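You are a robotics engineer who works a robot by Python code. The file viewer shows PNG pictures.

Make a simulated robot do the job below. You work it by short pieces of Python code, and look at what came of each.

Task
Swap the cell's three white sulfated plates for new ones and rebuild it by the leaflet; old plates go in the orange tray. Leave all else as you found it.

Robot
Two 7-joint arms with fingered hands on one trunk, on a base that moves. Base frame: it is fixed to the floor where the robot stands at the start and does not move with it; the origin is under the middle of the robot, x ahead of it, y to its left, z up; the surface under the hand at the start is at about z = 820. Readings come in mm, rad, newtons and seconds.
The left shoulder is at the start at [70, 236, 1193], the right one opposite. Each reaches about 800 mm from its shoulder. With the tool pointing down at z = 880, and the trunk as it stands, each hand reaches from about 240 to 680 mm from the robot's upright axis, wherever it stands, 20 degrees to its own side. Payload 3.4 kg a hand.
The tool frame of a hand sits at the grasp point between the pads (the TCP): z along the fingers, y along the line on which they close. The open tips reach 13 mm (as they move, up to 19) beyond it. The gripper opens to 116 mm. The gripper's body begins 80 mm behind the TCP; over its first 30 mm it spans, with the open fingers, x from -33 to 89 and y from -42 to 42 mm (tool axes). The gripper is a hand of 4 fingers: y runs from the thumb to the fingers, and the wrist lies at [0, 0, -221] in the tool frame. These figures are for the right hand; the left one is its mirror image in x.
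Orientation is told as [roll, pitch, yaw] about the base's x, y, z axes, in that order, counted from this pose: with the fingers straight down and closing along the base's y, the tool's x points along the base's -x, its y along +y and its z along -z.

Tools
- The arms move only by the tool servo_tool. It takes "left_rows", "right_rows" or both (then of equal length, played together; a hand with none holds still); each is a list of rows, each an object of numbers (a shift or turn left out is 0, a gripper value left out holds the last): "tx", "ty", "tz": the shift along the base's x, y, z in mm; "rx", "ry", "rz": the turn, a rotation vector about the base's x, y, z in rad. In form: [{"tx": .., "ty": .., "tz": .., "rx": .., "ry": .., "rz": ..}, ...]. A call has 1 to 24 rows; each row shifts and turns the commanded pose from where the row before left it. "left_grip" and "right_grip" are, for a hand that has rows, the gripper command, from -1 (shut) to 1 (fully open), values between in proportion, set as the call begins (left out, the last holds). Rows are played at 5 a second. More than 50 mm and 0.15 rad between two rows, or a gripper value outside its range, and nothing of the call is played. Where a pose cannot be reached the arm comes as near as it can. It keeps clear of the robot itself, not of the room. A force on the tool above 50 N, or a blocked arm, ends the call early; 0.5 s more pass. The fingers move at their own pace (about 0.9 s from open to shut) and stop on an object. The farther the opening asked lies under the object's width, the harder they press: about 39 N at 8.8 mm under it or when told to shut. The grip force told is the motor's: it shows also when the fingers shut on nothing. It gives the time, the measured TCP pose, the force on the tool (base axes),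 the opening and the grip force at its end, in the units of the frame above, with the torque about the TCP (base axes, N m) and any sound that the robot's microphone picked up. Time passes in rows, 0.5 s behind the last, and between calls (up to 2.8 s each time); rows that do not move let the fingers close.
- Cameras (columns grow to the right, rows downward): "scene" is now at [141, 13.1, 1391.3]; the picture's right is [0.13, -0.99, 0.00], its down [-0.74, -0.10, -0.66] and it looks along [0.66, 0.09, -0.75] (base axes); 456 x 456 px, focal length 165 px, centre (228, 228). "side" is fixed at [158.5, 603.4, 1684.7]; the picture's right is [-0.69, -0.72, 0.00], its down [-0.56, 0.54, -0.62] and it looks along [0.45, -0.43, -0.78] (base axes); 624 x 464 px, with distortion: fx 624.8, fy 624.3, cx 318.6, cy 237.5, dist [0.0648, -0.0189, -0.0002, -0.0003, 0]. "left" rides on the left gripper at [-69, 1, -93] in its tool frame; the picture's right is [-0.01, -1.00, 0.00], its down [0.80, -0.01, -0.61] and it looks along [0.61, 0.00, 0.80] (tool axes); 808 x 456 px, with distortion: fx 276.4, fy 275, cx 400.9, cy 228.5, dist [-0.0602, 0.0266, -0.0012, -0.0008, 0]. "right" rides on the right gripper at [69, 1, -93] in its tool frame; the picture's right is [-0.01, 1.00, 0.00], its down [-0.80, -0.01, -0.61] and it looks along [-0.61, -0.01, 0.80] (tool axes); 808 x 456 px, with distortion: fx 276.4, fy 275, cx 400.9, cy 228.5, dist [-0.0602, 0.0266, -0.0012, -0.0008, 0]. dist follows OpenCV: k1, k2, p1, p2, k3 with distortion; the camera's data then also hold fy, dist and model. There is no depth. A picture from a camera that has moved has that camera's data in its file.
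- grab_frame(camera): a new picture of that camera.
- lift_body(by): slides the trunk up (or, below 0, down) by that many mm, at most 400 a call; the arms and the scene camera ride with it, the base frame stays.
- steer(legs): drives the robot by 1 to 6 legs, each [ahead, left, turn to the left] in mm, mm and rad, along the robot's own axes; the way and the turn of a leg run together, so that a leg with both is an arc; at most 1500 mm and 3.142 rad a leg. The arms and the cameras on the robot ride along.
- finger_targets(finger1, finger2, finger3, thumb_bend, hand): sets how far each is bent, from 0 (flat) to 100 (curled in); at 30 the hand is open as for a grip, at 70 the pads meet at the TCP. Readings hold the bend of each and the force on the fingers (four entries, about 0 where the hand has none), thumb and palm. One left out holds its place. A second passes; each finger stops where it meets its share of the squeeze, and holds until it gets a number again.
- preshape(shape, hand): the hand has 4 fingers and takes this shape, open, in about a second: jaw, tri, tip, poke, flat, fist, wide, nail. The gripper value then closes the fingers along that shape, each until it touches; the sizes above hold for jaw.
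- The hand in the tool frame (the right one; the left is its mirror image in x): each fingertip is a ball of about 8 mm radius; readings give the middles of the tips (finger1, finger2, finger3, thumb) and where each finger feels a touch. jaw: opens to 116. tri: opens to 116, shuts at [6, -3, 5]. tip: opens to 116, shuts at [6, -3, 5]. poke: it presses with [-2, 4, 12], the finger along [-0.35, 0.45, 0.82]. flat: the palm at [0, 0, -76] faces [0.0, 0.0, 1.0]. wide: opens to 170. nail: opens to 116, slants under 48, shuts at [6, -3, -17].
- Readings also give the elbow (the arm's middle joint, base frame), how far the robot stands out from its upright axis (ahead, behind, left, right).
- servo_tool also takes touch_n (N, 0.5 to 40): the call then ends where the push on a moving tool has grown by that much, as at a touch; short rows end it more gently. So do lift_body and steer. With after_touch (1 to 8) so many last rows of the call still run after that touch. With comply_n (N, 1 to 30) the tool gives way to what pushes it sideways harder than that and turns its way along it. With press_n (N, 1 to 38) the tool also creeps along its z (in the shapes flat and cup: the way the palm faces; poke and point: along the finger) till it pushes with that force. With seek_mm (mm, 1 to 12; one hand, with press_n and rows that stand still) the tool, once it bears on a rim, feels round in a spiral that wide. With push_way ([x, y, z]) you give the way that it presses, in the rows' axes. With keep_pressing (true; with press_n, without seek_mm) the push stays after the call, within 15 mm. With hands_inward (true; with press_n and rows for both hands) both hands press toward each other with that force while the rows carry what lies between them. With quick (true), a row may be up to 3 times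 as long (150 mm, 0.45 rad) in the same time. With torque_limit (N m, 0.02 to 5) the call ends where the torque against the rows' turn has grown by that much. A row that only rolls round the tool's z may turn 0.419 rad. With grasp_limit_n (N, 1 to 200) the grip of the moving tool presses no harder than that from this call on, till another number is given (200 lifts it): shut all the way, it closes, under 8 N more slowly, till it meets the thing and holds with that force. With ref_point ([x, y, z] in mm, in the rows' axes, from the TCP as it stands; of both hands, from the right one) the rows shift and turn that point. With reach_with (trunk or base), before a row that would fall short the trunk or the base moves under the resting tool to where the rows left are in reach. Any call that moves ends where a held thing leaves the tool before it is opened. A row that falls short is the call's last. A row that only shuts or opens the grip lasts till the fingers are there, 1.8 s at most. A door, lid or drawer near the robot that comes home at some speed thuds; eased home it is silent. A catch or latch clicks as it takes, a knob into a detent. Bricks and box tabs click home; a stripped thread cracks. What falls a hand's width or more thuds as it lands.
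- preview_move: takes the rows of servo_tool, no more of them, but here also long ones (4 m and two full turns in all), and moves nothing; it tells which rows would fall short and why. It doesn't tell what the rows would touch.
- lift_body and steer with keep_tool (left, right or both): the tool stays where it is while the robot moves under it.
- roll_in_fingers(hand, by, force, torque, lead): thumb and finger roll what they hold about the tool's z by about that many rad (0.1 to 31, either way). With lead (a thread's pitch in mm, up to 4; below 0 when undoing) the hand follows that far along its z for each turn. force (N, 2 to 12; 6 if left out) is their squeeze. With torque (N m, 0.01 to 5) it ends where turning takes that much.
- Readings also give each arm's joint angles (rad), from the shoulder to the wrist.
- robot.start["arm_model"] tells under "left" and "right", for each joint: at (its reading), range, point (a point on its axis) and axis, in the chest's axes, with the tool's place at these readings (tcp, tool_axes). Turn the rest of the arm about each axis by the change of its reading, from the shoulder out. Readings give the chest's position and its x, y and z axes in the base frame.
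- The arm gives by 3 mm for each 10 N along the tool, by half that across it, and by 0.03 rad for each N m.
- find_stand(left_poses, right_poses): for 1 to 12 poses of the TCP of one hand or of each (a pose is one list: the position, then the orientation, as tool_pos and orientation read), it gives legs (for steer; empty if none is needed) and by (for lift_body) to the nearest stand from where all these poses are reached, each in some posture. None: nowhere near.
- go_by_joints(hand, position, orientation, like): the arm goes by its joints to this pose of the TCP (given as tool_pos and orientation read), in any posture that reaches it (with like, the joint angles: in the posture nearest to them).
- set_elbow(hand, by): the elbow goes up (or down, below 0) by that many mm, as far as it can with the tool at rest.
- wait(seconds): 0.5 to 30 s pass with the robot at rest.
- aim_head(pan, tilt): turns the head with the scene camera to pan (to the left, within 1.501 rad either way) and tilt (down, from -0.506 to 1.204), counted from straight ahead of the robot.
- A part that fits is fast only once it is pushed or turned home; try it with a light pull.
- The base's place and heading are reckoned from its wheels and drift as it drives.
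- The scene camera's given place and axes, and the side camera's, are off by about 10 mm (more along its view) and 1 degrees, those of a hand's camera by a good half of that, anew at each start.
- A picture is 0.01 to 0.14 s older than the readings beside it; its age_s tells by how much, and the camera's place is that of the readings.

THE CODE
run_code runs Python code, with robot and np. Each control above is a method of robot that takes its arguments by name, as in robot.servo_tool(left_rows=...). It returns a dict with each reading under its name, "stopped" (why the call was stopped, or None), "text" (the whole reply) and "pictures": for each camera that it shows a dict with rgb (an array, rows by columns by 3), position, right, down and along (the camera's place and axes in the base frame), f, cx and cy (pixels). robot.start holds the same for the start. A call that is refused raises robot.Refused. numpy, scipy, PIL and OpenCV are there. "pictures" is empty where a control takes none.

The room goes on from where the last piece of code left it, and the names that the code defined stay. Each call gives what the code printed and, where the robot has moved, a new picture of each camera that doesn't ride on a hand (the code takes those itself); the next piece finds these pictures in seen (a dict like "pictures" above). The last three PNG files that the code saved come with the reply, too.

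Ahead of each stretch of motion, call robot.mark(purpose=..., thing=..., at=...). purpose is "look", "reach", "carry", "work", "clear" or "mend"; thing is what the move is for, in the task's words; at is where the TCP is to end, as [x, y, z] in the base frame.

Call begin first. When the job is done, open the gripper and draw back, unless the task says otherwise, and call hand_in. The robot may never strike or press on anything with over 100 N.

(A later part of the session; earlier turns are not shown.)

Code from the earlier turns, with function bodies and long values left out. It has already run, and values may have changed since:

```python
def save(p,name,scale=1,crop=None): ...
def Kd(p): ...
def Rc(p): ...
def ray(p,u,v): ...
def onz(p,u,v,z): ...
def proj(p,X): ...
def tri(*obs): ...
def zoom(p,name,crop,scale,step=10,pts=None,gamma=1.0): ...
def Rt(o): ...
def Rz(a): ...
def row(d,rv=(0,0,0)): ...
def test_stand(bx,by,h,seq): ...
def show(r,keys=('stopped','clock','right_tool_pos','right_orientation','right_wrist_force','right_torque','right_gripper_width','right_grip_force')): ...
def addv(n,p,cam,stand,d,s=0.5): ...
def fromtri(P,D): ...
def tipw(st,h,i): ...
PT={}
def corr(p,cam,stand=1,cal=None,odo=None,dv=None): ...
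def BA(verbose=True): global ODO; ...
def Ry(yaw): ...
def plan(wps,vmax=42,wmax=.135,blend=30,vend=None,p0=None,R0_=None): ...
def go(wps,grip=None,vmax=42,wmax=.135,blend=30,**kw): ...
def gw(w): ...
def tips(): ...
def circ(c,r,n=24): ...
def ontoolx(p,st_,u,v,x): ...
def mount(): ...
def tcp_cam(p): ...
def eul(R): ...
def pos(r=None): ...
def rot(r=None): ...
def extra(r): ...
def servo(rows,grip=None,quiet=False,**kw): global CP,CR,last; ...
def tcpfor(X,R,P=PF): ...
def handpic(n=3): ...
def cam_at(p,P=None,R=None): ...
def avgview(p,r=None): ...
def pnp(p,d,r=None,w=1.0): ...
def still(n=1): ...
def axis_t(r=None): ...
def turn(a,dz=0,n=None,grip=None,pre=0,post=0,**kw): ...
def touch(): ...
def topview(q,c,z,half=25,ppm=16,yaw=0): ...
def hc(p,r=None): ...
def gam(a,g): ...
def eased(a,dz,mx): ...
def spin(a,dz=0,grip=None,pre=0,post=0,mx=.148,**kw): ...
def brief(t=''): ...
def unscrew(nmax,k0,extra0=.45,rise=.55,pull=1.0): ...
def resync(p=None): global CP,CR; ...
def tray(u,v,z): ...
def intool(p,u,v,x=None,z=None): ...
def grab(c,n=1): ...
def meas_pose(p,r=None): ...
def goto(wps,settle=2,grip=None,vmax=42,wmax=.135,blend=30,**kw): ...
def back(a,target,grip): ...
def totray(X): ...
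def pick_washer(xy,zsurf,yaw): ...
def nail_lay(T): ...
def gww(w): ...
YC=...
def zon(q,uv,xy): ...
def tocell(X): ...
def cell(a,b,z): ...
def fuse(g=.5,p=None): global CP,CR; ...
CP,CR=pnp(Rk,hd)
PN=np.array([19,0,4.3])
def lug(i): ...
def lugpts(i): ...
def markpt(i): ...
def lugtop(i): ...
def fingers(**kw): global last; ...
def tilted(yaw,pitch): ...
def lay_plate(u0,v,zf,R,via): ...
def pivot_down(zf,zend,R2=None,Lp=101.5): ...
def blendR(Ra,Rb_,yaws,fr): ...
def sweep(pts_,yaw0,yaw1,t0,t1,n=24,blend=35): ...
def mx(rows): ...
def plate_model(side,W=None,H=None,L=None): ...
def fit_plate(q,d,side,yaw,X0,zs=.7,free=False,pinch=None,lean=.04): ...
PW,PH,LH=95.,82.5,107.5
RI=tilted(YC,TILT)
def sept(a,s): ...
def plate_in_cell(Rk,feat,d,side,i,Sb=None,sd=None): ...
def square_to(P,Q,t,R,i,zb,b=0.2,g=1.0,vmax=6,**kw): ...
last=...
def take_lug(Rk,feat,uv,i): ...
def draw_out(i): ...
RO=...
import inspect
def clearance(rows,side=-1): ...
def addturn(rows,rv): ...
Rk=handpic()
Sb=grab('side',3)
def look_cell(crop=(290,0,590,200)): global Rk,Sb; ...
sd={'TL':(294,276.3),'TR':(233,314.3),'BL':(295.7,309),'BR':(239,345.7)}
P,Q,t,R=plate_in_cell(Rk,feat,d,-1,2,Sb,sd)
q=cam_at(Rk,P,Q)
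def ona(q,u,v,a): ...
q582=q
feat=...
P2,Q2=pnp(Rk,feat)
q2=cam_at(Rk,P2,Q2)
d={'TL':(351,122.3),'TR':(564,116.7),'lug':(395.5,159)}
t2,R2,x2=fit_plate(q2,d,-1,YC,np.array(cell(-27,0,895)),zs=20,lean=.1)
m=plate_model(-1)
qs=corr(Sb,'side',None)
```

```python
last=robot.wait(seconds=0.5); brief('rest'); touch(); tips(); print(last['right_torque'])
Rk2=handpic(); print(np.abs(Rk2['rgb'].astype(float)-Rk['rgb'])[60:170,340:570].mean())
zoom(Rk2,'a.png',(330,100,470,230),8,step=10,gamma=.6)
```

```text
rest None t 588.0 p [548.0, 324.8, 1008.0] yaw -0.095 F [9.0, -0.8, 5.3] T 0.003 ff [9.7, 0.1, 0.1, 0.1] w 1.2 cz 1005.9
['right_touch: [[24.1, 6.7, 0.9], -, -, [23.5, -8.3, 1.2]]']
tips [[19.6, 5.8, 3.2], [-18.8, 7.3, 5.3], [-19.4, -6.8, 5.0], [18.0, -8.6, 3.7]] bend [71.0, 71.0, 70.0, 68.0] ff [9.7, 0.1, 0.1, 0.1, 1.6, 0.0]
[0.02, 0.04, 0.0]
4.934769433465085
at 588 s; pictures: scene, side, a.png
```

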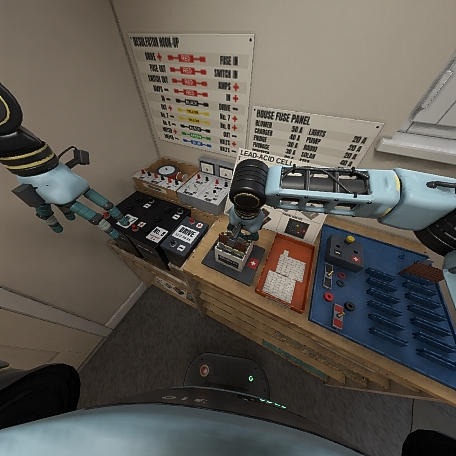

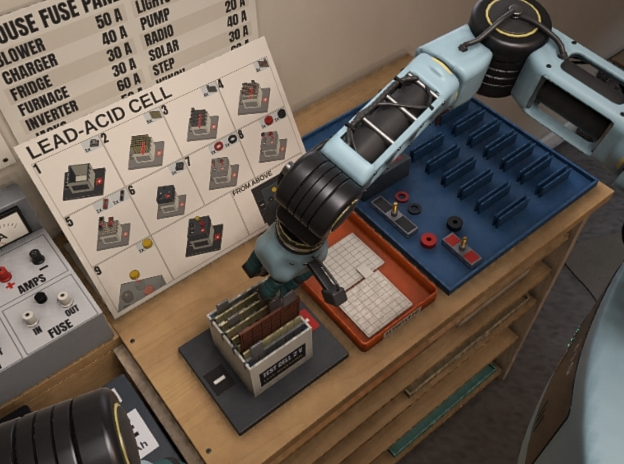

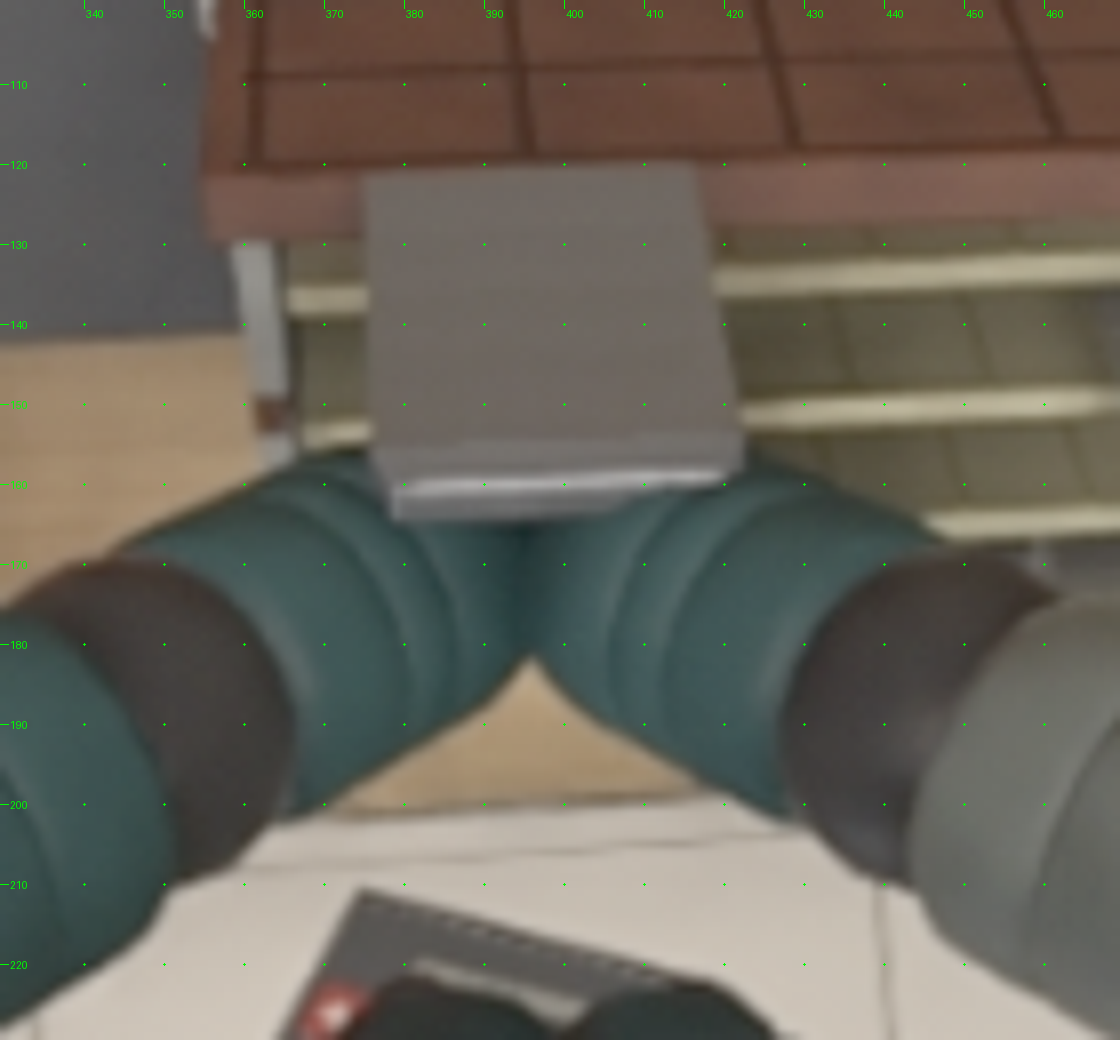

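```python
robot.mark(purpose='mend',thing='new brown plate',at=[543,325,955])
def lugv():
    p=handpic(1); a=p['rgb'].astype(float)[60:200,388:402].mean(1); red=(a[:,0]-a[:,2])>18
    return 60+np.where(red)[0].max() if red.any() else None
print(lugv())
for k in range(4):
    F=last['right_wrist_force']; dx=np.clip((F[0]-3.0)/4.5,-.3,1.2)
    servo([row([dx/4,0,-.75])]*4,quiet=True); brief(str(k)); touch(); print('plate top row',lugv())
    F=last['right_wrist_force']
    if F[0]<1 or F[0]>14 or F[2]>14: break
Rk2=handpic(); zoom(Rk2,'a.png',(290,0,590,230),4,step=10,gamma=.7)
```

```text
199
0 None t 589.2 p [548.6, 325.5, 1006.8] yaw -0.094 F [9.4, -0.8, 6.8] T 0.022 ff [0.0, 0.0, 0.0, 0.1] w 0.0 cz 1002.9
[]
plate top row 199
1 None t 590.5 p [549.8, 326.3, 1001.4] yaw -0.095 F [8.9, -1.4, 5.6] T -0.035 ff [0.1, 0.1, 0.0, 0.0] w 0.0 cz 999.9
[]
plate top row 199
2 None t 591.5 p [551.4, 326.4, 998.4] yaw -0.094 F [8.1, -0.6, 4.5] T -0.02 ff [0.1, 0.0, 0.1, 0.1] w 0.0 cz 996.9
[]
plate top row 199
3 None t 592.6 p [551.2, 327.2, 995.1] yaw -0.094 F [5.9, 0.0, 2.2] T -0.028 ff [0.0, 0.0, 0.0, 0.0] w 0.0 cz 993.9
[]
plate top row 199
at 593 s; pictures: scene, side, a.png
```

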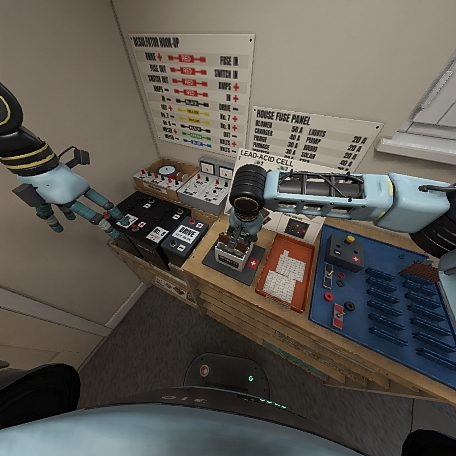

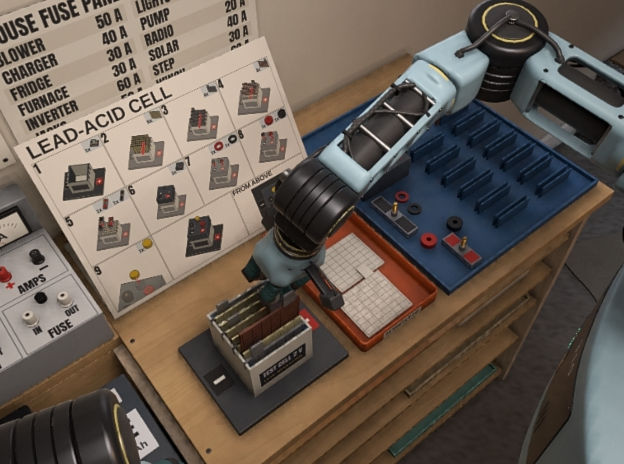

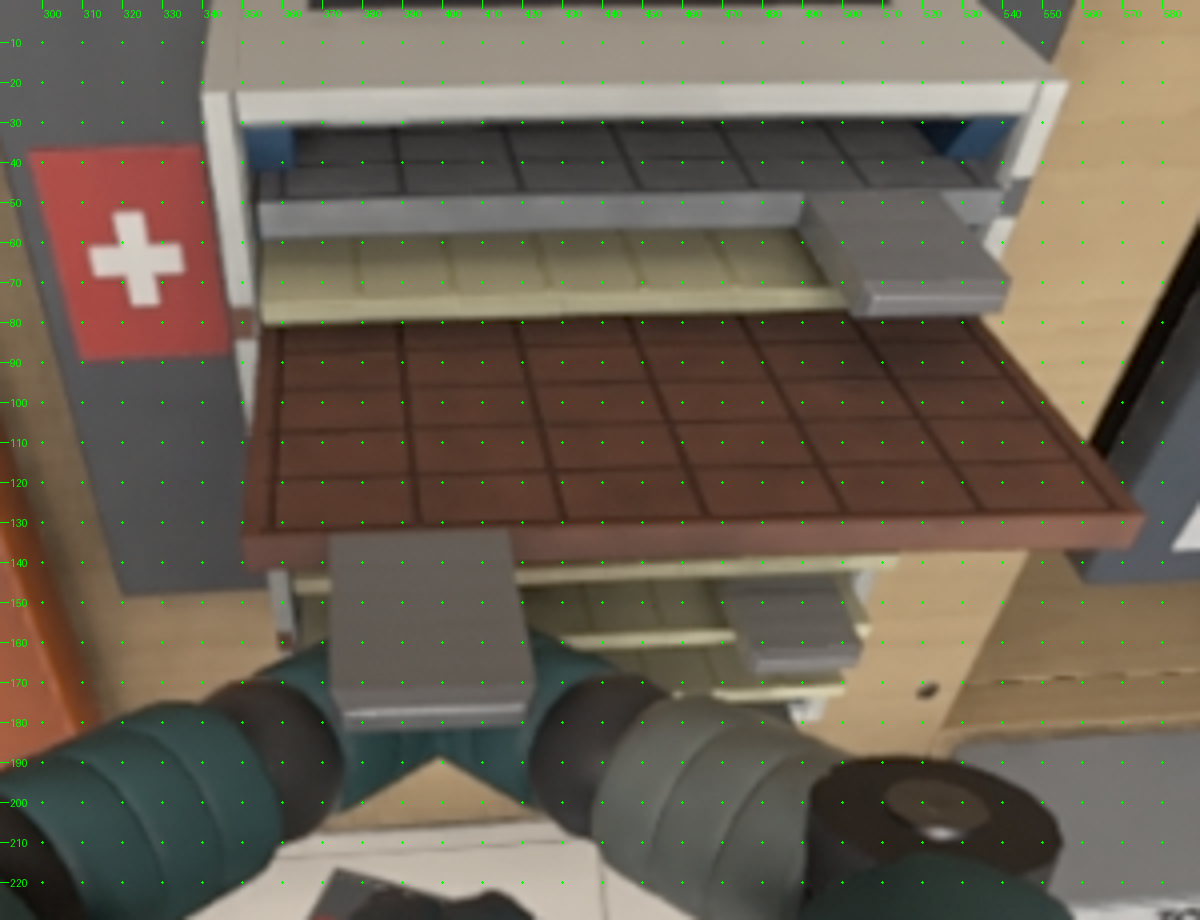

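```python
def platev():
    p=handpic(1); a=p['rgb'].astype(float)[60:160,430:445].mean(1); red=(a[:,0]-a[:,2]>12)&(a[:,0]-a[:,1]>12)
    return 60+np.where(red)[0].max() if red.any() else None
v0=platev(); print(v0)
for k in range(5):
    F=last['right_wrist_force']; dx=np.clip((F[0]-1.5)/2.5,.3,1.3)
    servo([row([dx/4,0,-.4])]*4,quiet=True); brief(str(k)); v=platev(); print('plate top row',v)
    F=last['right_wrist_force']
    if F[0]<1.8 or F[0]>14 or F[2]>14 or v<v0-2: break
    v0=v
Rk2=handpic(); zoom(Rk2,'a.png',(290,0,590,230),4,step=10,gamma=.7)
```

```text
143
0 None t 593.6 p [552.6, 326.9, 993.7] yaw -0.094 F [3.0, -0.5, 2.2] T -0.014 ff [0.1, 0.0, 0.1, 0.0] w 0.0 cz 992.3
plate top row 144
1 None t 594.8 p [550.9, 327.0, 990.4] yaw -0.092 F [1.4, 0.3, 0.7] T -0.038 ff [0.2, 0.0, 0.1, 0.0] w 0.0 cz 990.7
plate top row 147
at 595 s; pictures: scene, side, a.png
```

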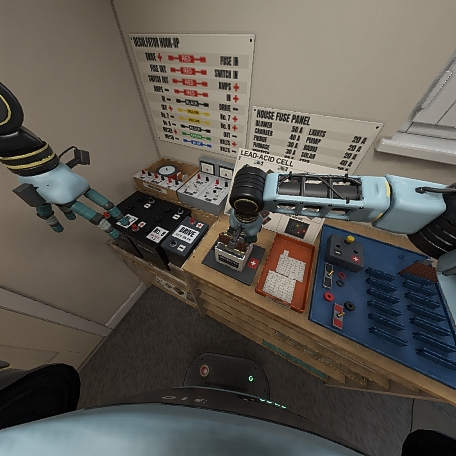

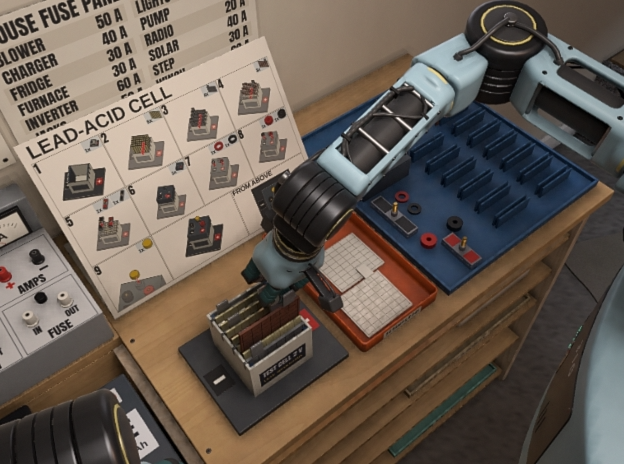

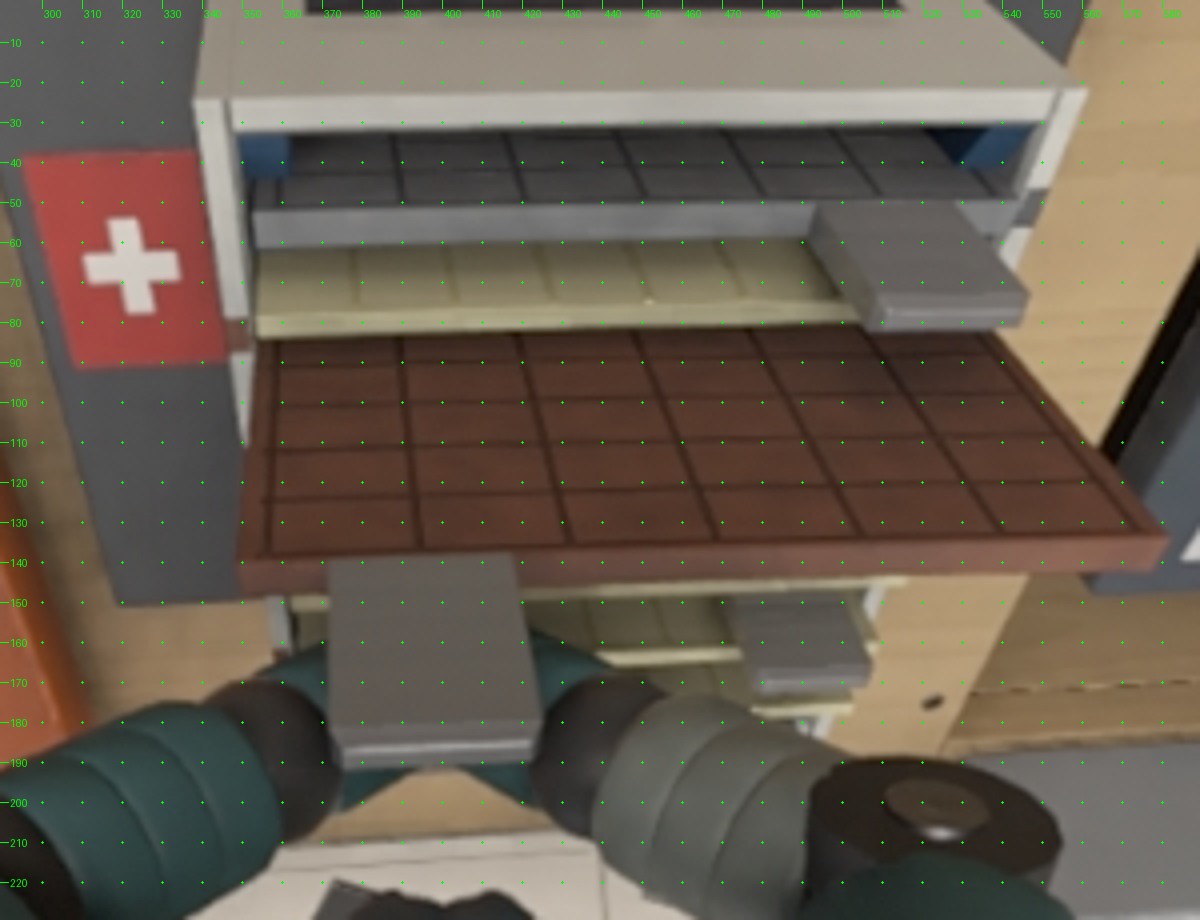

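```python
v0=platev()
for k in range(3):
    servo([row([.2,0,-.3])]*4,quiet=True); brief(str(k)); v=platev(); print('plate top row',v)
    F=last['right_wrist_force']
    if F[0]<.5 or v is None or v<v0-2: break
    v0=v
look_cell((290,0,590,230))
```

```text
0 None t 595.6 p [552.3, 326.0, 989.7] yaw -0.092 F [1.1, 0.8, 2.2] T -0.027 ff [0.3, 0.0, 0.1, 0.0] w 0.0 cz 989.5
plate top row 147
1 None t 596.6 p [553.0, 326.1, 989.2] yaw -0.092 F [0.9, 1.6, 0.5] T -0.093 ff [0.4, 0.1, 0.1, 0.0] w 0.0 cz 988.3
plate top row 148
2 None t 597.7 p [553.1, 325.5, 987.2] yaw -0.092 F [0.1, 0.4, -0.1] T -0.018 ff [0.4, 0.0, 0.0, 0.0] w 0.0 cz 987.1
plate top row 149
[([-41.0, 50.0, 922.0], [552.4, 53.9]), ([-28.0, -50.0, 922.0], [351.6, 86.1]), ([-14.0, 50.0, 922.0], [531.0, 105.5]), ([0.0, -50.0, 922.0], [357.7, 132.2]), ([14.0, 50.0, 922.0], [514.8, 144.5]), ([28.0, -50.0, 922.0], [362.3, 167.4]), ([41.0, 50.0, 922.0], [502.0, 175.2]), ([-41.0, 30.0, 949.0], [533.6, 81.5]), ([-28.0, -30.0, 949.0], [395.1, 114.2]), ([-14.0, 30.0, 949.0], [512.5, 135.1]), ([-0.0, -30.0, 949.0], [395.4, 160.9]), ([14.0, 30.0, 949.0], [496.9, 174.5]), ([28.0, -30.0, 949.0], [395.6, 195.6]), ([41.0, 30.0, 949.0], [484.9, 204.6]), ('baseBL', [508.0, 144.7]), ('base+', [323.1, 67.1]), ('base-', [516.5, 62.2]), ('cFR', [339.3, 26.4]), ('cFL', [568.7, 23.4]), ('screwB', [524.3, 176.9])]
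at 598 s; pictures: scene, side, a.png, b.png
```

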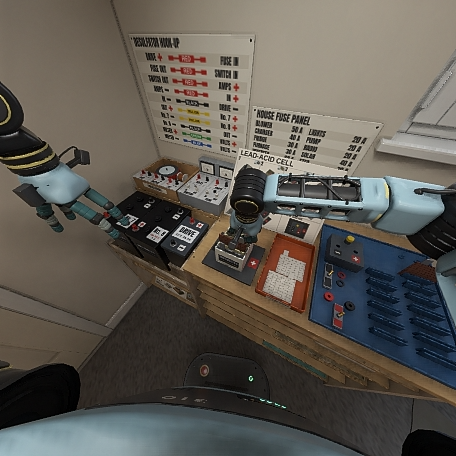

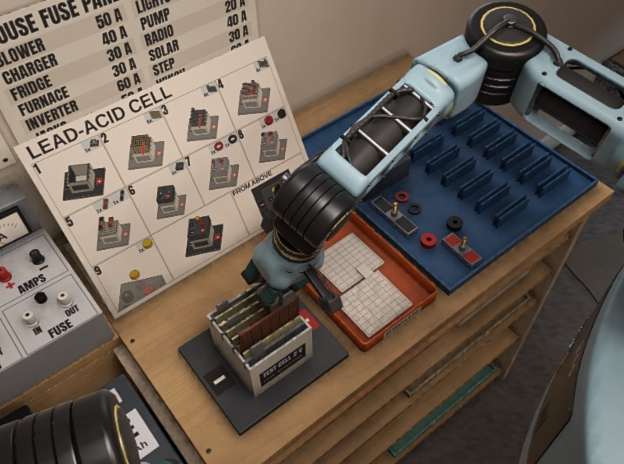

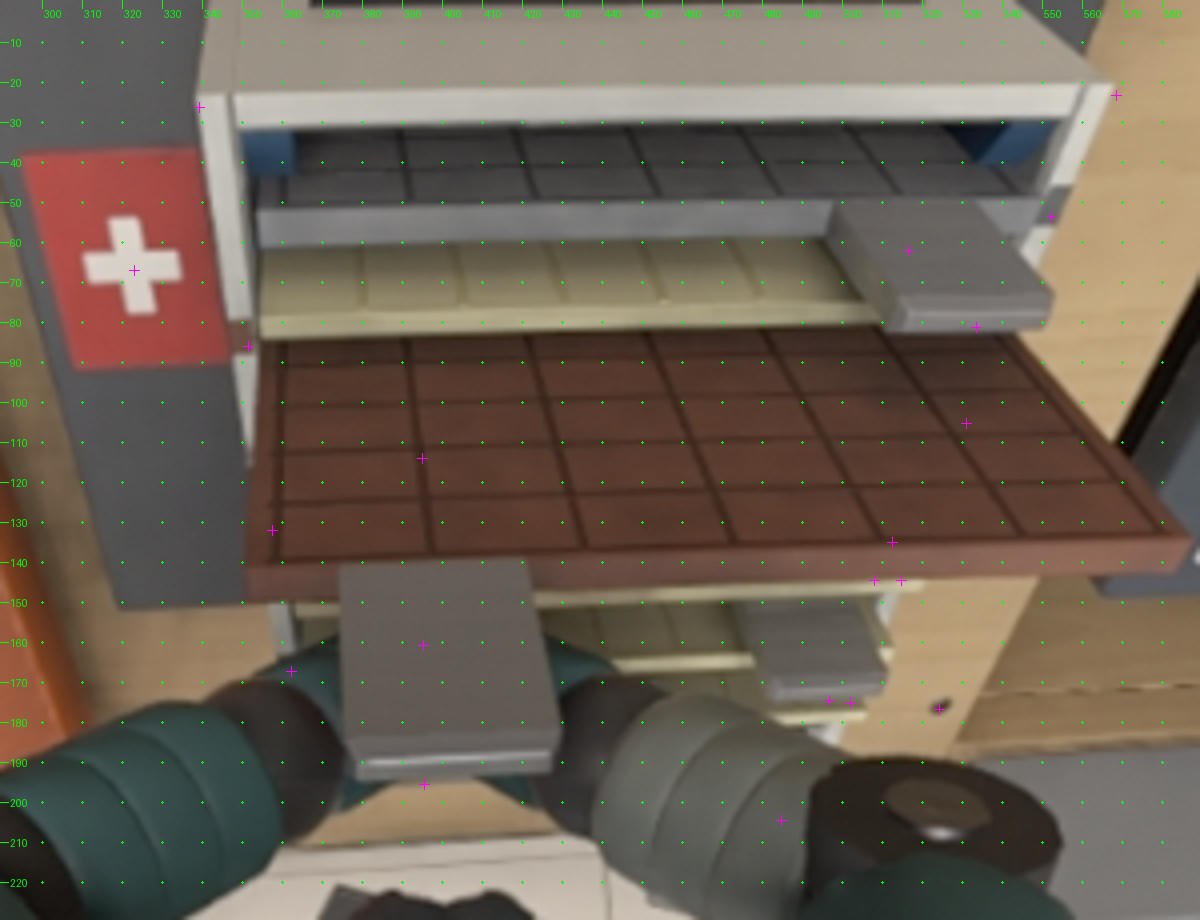

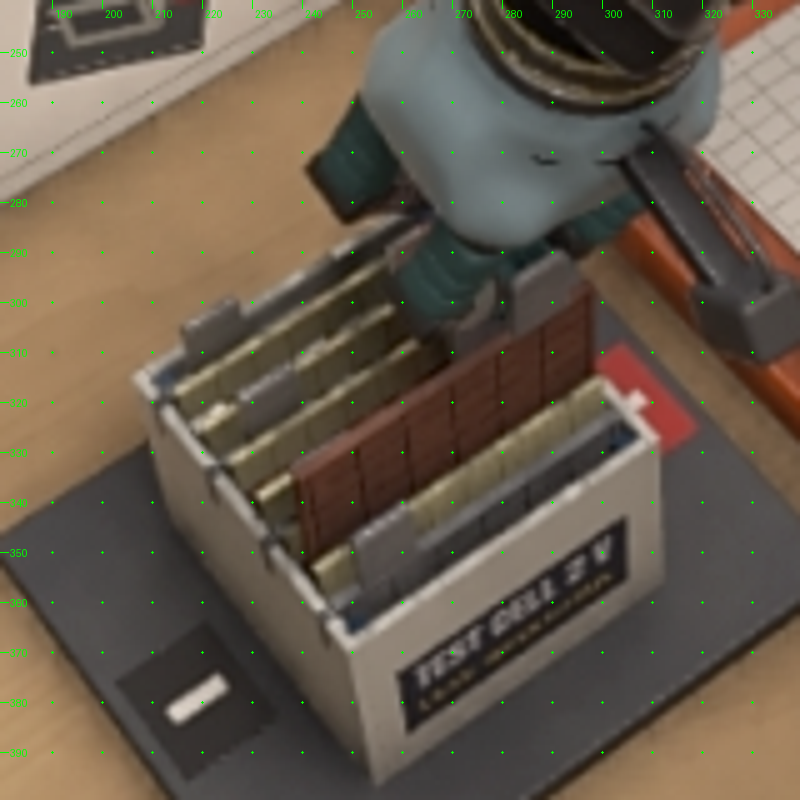

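```python
feat={'base+':(322.5,66),markpt(2):(349.5,83.3),markpt(1):(552,50.5),lugtop(1):(533.5,78.5),lugtop(5):(495.3,171.7),'screwB':(524.3,176),'cFL':(568,20),'cFR':(338.5,23)}
P2,Q2=pnp(Rk,feat); q2=cam_at(Rk,P2,Q2)
d={'TL':(350.5,141.3),'TR':(586.3,133.8),'lug':(402.5,188.3)}
t2,R2,x2=fit_plate(q2,d,-1,YC,np.array(cell(-27,0,895)),zs=20,lean=.1)
for k in m: print(k,tocell(t2+R2@m[k]).round(1))
qs=corr(Sb,'side',None)
for k,uv in {'TL':(298,296),'TR':(239.7,333.5),'lug':(286.5,292.3)}.items(): print(k,proj(qs,t2+R2@m[k])[0].round(1),uv)
print('pinch',tocell(P2+Q2@PN).round(1),eul(Q2),eul(CR),eul(RI)); print(P2,CP)
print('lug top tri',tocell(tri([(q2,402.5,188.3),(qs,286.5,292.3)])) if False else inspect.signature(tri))
```

```text
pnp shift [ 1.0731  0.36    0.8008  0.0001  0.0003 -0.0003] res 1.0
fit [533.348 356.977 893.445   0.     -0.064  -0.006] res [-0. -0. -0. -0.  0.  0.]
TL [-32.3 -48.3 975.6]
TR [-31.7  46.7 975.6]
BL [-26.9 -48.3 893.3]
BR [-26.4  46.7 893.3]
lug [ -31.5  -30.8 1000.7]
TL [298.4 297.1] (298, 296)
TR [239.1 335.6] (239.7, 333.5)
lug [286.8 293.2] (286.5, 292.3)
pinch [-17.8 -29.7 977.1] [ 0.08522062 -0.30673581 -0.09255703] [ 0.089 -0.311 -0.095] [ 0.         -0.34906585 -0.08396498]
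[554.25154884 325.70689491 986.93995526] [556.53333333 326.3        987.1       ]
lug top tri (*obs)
at 598 s; pictures: none, as the robot has not moved
```

```python
X=t2+R2@np.array([0,-30,LH-6]); X[2]+=.8
Pt=X-RI@PN; dd=Pt-P2; Rn=RI@Q2.T@CR; print(dd.round(1))
robot.mark(purpose='mend',thing='new brown plate',at=Pt.tolist())
base=pos(last)+ (P2-pos(last))*0   # measured pose
p0=pos()
goto([(p0+[1.5,0,dd[2]+1],Rn),(p0+dd+[-1.0,0,0],Rn)],grip=gww(33),vmax=5,wmax=.03,blend=4,settle=1,touch_n=4,quiet=True); brief('beside')
look_cell((290,0,590,230))
P,Q=meas_pose(Rk); print(proj(cam_at(Rk,P,Q),P+Q@PN+[0,0,6]))
```

```text
[-13.8   0.6  19.1]
beside None t 600.1 p [539.4, 327.7, 1004.0] yaw -0.083 F [-0.7, -0.1, -0.3] T 0.003 ff [0.1, 0.0, 0.0, 0.1] w 32.7 cz 1006.2
[([-41.0, 50.0, 922.0], [545.5, 61.6]), ([-28.0, -50.0, 922.0], [362.9, 85.9]), ([-14.0, 50.0, 922.0], [526.8, 107.1]), ([0.0, -50.0, 922.0], [367.8, 125.9]), ([14.0, 50.0, 922.0], [512.4, 142.1]), ([28.0, -50.0, 922.0], [371.6, 157.3]), ([41.0, 50.0, 922.0], [500.9, 169.9]), ([-41.0, 30.0, 949.0], [521.2, 88.8]), ([-28.0, -30.0, 949.0], [398.0, 113.6]), ([-14.0, 30.0, 949.0], [504.2, 134.9]), ([-0.0, -30.0, 949.0], [398.6, 153.7]), ([14.0, 30.0, 949.0], [491.3, 169.5]), ([28.0, -30.0, 949.0], [399.0, 184.2]), ([41.0, 30.0, 949.0], [481.2, 196.4]), ('baseBL', [515.5, 139.9]), ('base+', [341.5, 62.1]), ('base-', [524.7, 61.3]), ('cFR', [352.9, 35.4]), ('cFL', [559.7, 35.1]), ('screwB', [532.3, 171.6])]
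[[399.6546325  180.54577434]]
at 600 s; pictures: scene, side, a.png, b.png
```

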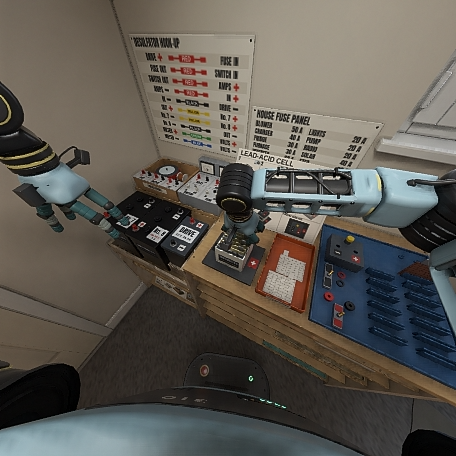

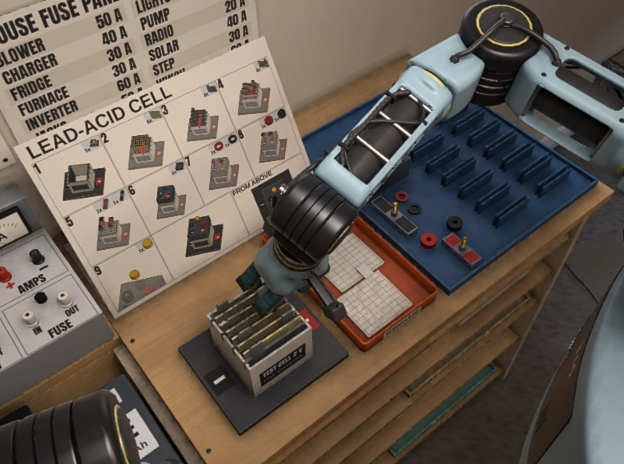

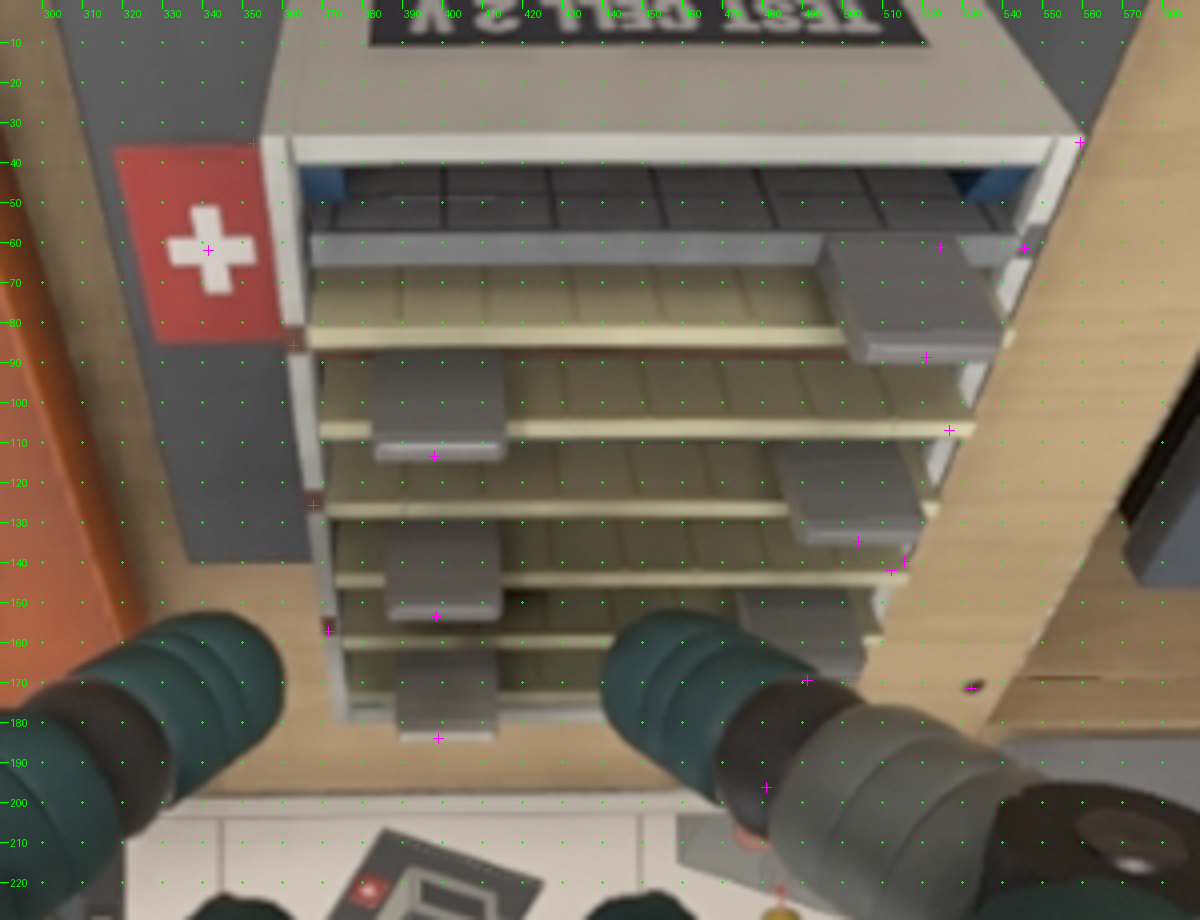

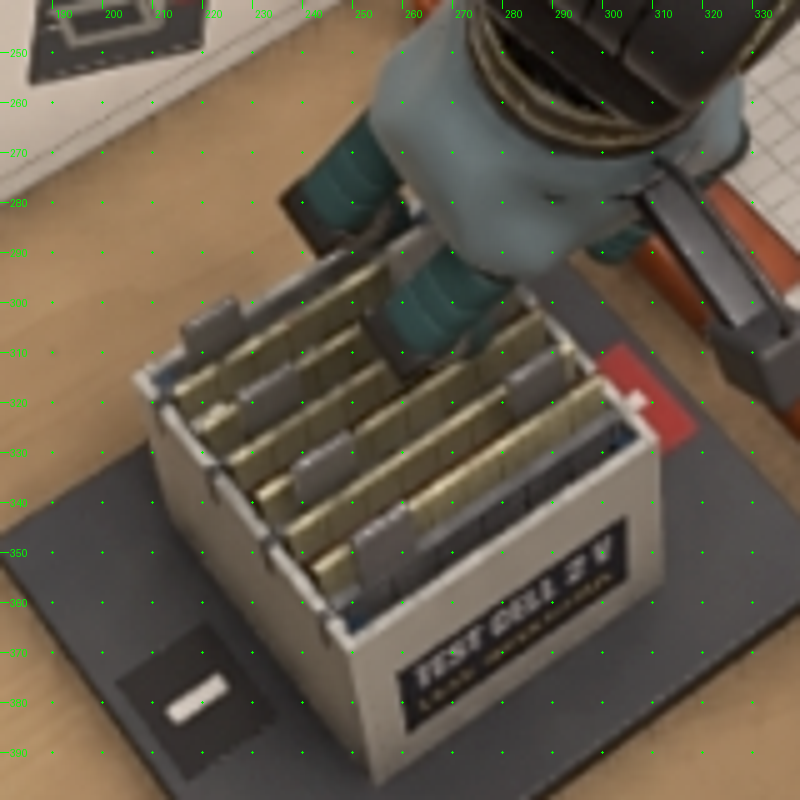

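```python
print([l for l in last['text'].split('\n') if 'sound' in l or 'hear' in l or 'thud' in l], eul(RO))
feat={'base+':(341.7,61.5),markpt(2):(362.5,84),markpt(1):(546.5,59.3),lugtop(1):(521.7,87),lugtop(3):(504.3,133.3),lugtop(4):(400,152),'screwB':(532.5,171),'cFL':(560,33),'cFR':(354.5,33.3),markpt(4):(367.8,124.5)}
P,Q=pnp(Rk,feat); q=cam_at(Rk,P,Q); qs=corr(Sb,'side',None)
print('lug2',tocell(onz(q,399,112,948.7)).round(1),'lug6',tocell(onz(q,400.5,182.7,948.7)).round(1), 'side lug2',tocell(onz(qs,285.7,312.3,948.7)).round(1), 'side lug 1',tocell(onz(qs,255,344.5,948.7)).round(1))
X=cell(27.6,-29.6,943+21); dd=X-(P+Q@PN); print(dd)
robot.mark(purpose='reach',thing='white plate 6',at=(P+dd-[0,0,21]).tolist())
goto([(pos()+dd+[-8,0,14],None),(pos()+dd,None)],vmax=[18,9],blend=12,settle=1,quiet=True); brief('over 6')
look_cell((290,0,590,230))
```

```text
[] [-0.         -0.34906585 -0.083     ]
pnp shift [ 0.5746 -0.3865  0.7889  0.0004  0.0005  0.    ] res 1.0
lug2 [-27.2 -29.8 948.7] lug6 [ 27.8 -29.3 948.7] side lug2 [-26.8 -29.6 948.7] side lug 1 [-41.5  31.5 948.7]
[ 58.22202472  -4.81016114 -30.32353338]
over 6 None t 602.0 p [598.1, 322.5, 974.8] yaw -0.083 F [0.0, -0.1, 0.8] T -0.008 ff [0.0, 0.0, 0.0, 0.1] w 32.7 cz 975.9
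[([-41.0, 50.0, 922.0], [676.0, -110.9]), ([-28.0, -50.0, 922.0], [339.6, -31.2]), ([-14.0, 50.0, 922.0], [605.0, 15.4]), ([0.0, -50.0, 922.0], [351.8, 53.5]), ([14.0, 50.0, 922.0], [568.8, 84.8]), ([28.0, -50.0, 922.0], [359.9, 110.6]), ([41.0, 50.0, 922.0], [544.3, 132.7]), ([-41.0, 30.0, 949.0], [646.1, -82.1]), ([-28.0, -30.0, 949.0], [398.5, -3.0]), ([-14.0, 30.0, 949.0], [578.4, 48.6]), ([-0.0, -30.0, 949.0], [399.4, 87.5]), ([14.0, 30.0, 949.0], [543.7, 119.7]), ([28.0, -30.0, 949.0], [400.0, 145.6]), ([41.0, 30.0, 949.0], [520.4, 167.2]), ('baseBL', [547.2, 108.1]), ('base+', [320.3, -12.8]), ('base-', [574.0, -15.0]), ('cFR', [308.5, -184.7]), ('cFL', [762.7, -240.0]), ('screwB', [561.1, 153.0])]
at 602 s; pictures: scene, side, a.png, b.png
```

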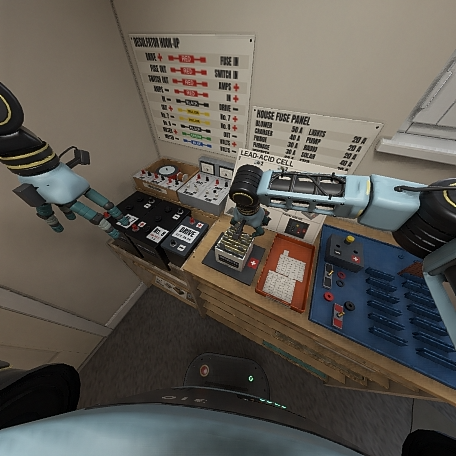

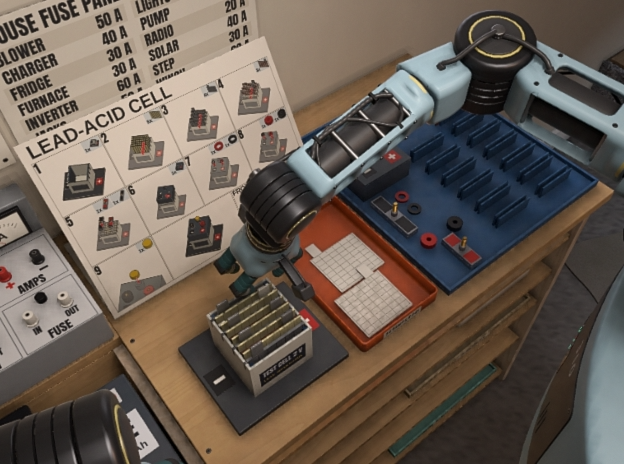

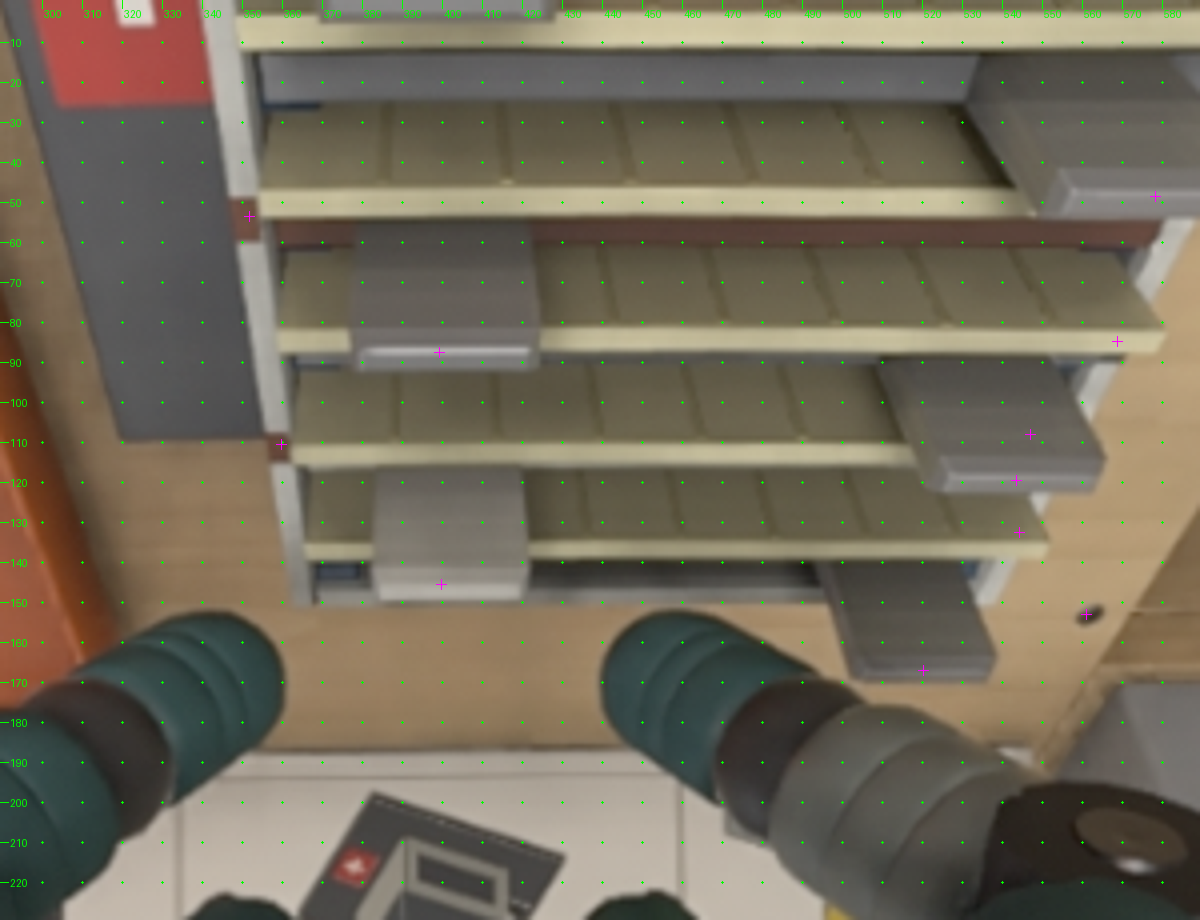

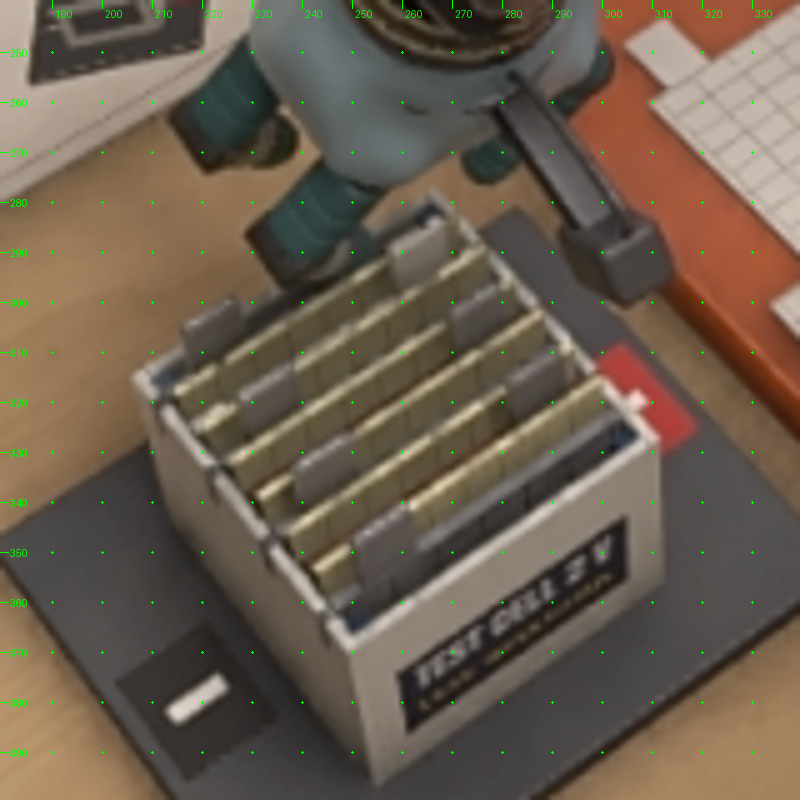

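```python
feat={markpt(4):(350.3,53.7),markpt(6):(358.7,110.7),lugtop(4):(400.8,88),lugtop(5):(543.5,119),lugtop(7):(520,166.8),'screwB':(561.5,152.7)}
print(robot.preview_move(right_rows=[row([0,0,-21]),row([0,0,125])])['text'])
ok=take_lug(Rk,feat,(402,146),6); print(ok)
if ok:
    Rg=handpic(); zoom(Rg,'b.png',(290,0,590,230),3,step=10,gamma=.7)
    ok=draw_out(6); brief('out')
Rk=handpic(); zoom(Rk,'a.png',(290,0,590,230),3,step=10,gamma=.7)
```

```text
every row is in reach
right fingertips at the last pose, as now bent (base frame): [[582.0, 347.0, 1069.0], [618.0, 344.0, 1081.0], [614.0, 296.0, 1082.0], [579.0, 300.0, 1068.0]]
pnp shift [ 0.089   0.0407 -0.1387  0.0014 -0.0006 -0.0009] res 1.7
lug [ 28.  -29.  948.7] pinch [ 27.4 -30.2 964.4] [1.705, 0.26, -1.759, 1.581, 1.346, -1.445, 0.117] [486.9, 26.4, 1223.1]
[  0.8   1.1 -21.4]
pinch None t 606.1 p [598.8, 322.8, 954.4] yaw -0.083 F [0.9, -0.6, -0.3] T 0.03 ff [36.3, 0.0, 0.0, 0.0] w 9.6 cz 954.5
['right_touch: [[18.9, 9.8, 4.0], -, -, [19.1, -7.8, 2.1]]']
True
lift None t 607.5 p [597.6, 322.4, 971.8] yaw -0.083 F [0.2, 0.8, -2.7] T 0.004 ff [36.8, 0.0, 0.0, 0.0] w 9.5 cz 974.0
{'stopped': None, 'clock': 609.7, 'tool_pos': [597.6, 323.9, 1080.3], 'orientation': [0.001, -0.352, -0.081], 'wrist_force': [-0.1, 0.0, -1.8], 'torque': [-0.06, -0.03, 0.0], 'gripper_width': 9.6, 'grip_force': 39.2}
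   cmd [ 600.8  323.2 1080. ] [ 0.004 -0.354 -0.086]
['right_touch: [[19.6, 10.1, 2.6], -, -, [19.6, -9.1, 2.9]]']
out None t 609.7 p [597.6, 323.9, 1080.3] yaw -0.081 F [-0.1, 0.0, -1.8] T 0.0 ff [37.4, 0.0, 0.0, 0.0] w 9.6 cz 1080.0
at 610 s; pictures: scene, side, b.png, a.png
```

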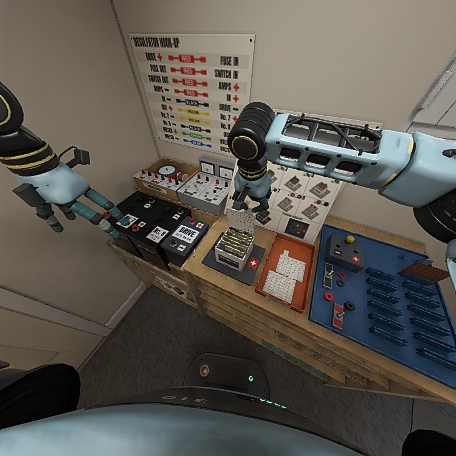

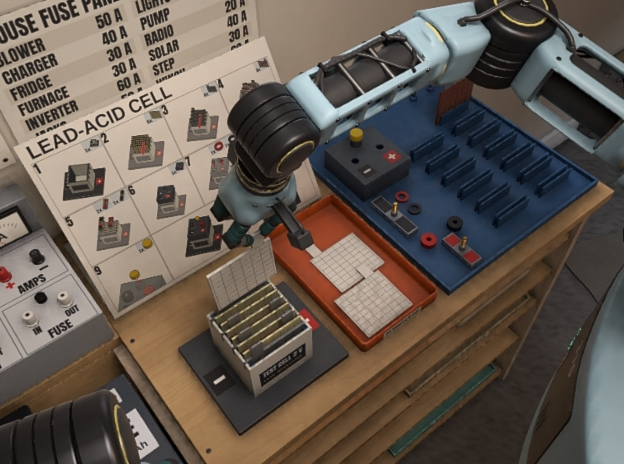

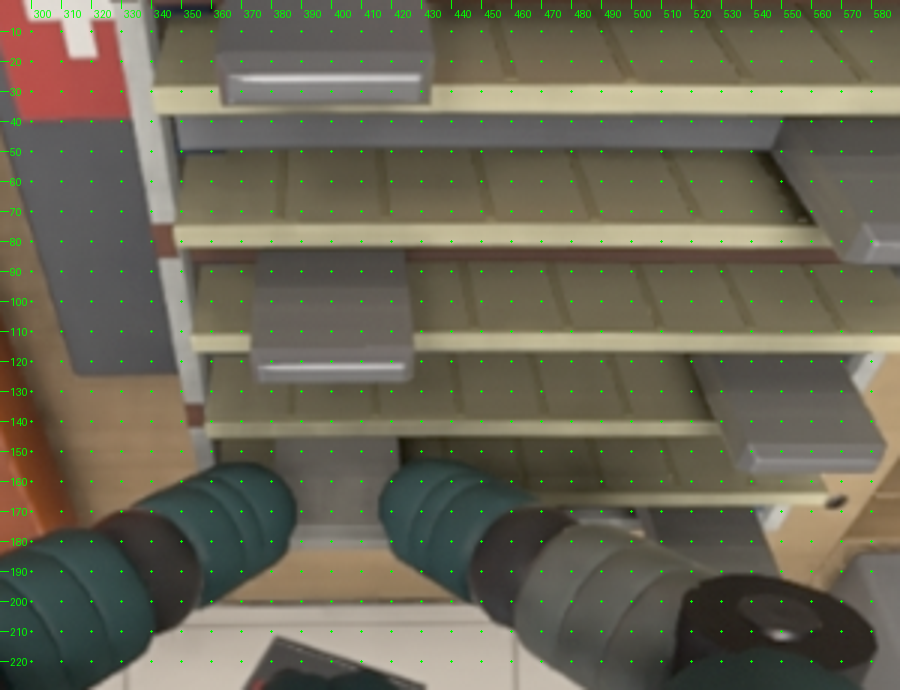

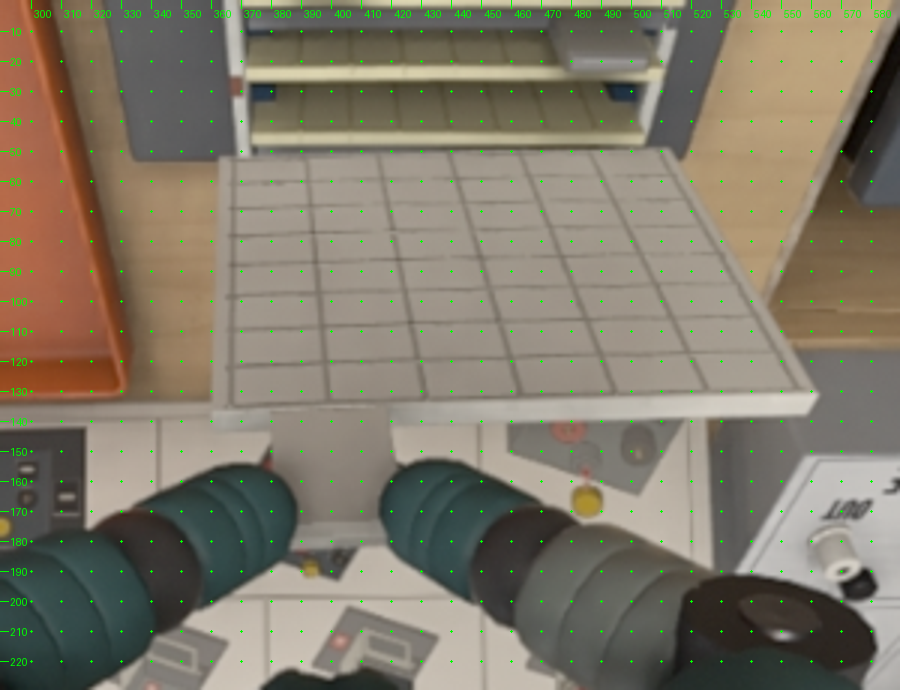

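```python
fuse(.6,Rk)
zf=833
robot.mark(purpose='carry',thing='white plate 6',at=tcpfor(tray(134,77,843),RO,PN).tolist())
st=lay_plate(33,77,zf,RO,[(np.array([555,200,1076.]),RO)]); touch()
print(totray(pos()+CR@PN))
Rk=handpic(); zoom(Rk,'a.png',(230,0,650,260),3,step=10,gamma=.8)
```

```text
{'stopped': None, 'clock': 612.4, 'tool_pos': [488.9, 139.7, 951.7], 'orientation': [-0.004, -0.35, -0.09], 'wrist_force': [-0.1, 0.4, -1.7], 'torque': [-0.03, -0.03, -0.02], 'gripper_width': 9.6, 'grip_force': 39.2}
   cmd [490.3 139.9 954. ] [-0.    -0.349 -0.083]
["stopped in row 9 (right hand): the force on the tool changed by as much as was asked; the commanded pose now lies on the row's line, as far along as the tool got"]
edge down stopped in row 9 (right hand): the force on the tool changed by as much as was asked; the commanded pose now lies on the row's line, as far along as the tool got t 614.8 p [488.9, 140.1, 943.6] yaw -0.091 F [0.7, -0.7, -0.4] T 0.042 ff [38.0, 0.0, 0.0, 0.1] w 10.2 cz 943.6
['right_touch: [[19.4, 9.5, 3.1], -, -, [18.5, -9.9, 3.3]]']
[ 31.59430769  77.1738929  933.06201789]
at 615 s; pictures: scene, side, a.png
```

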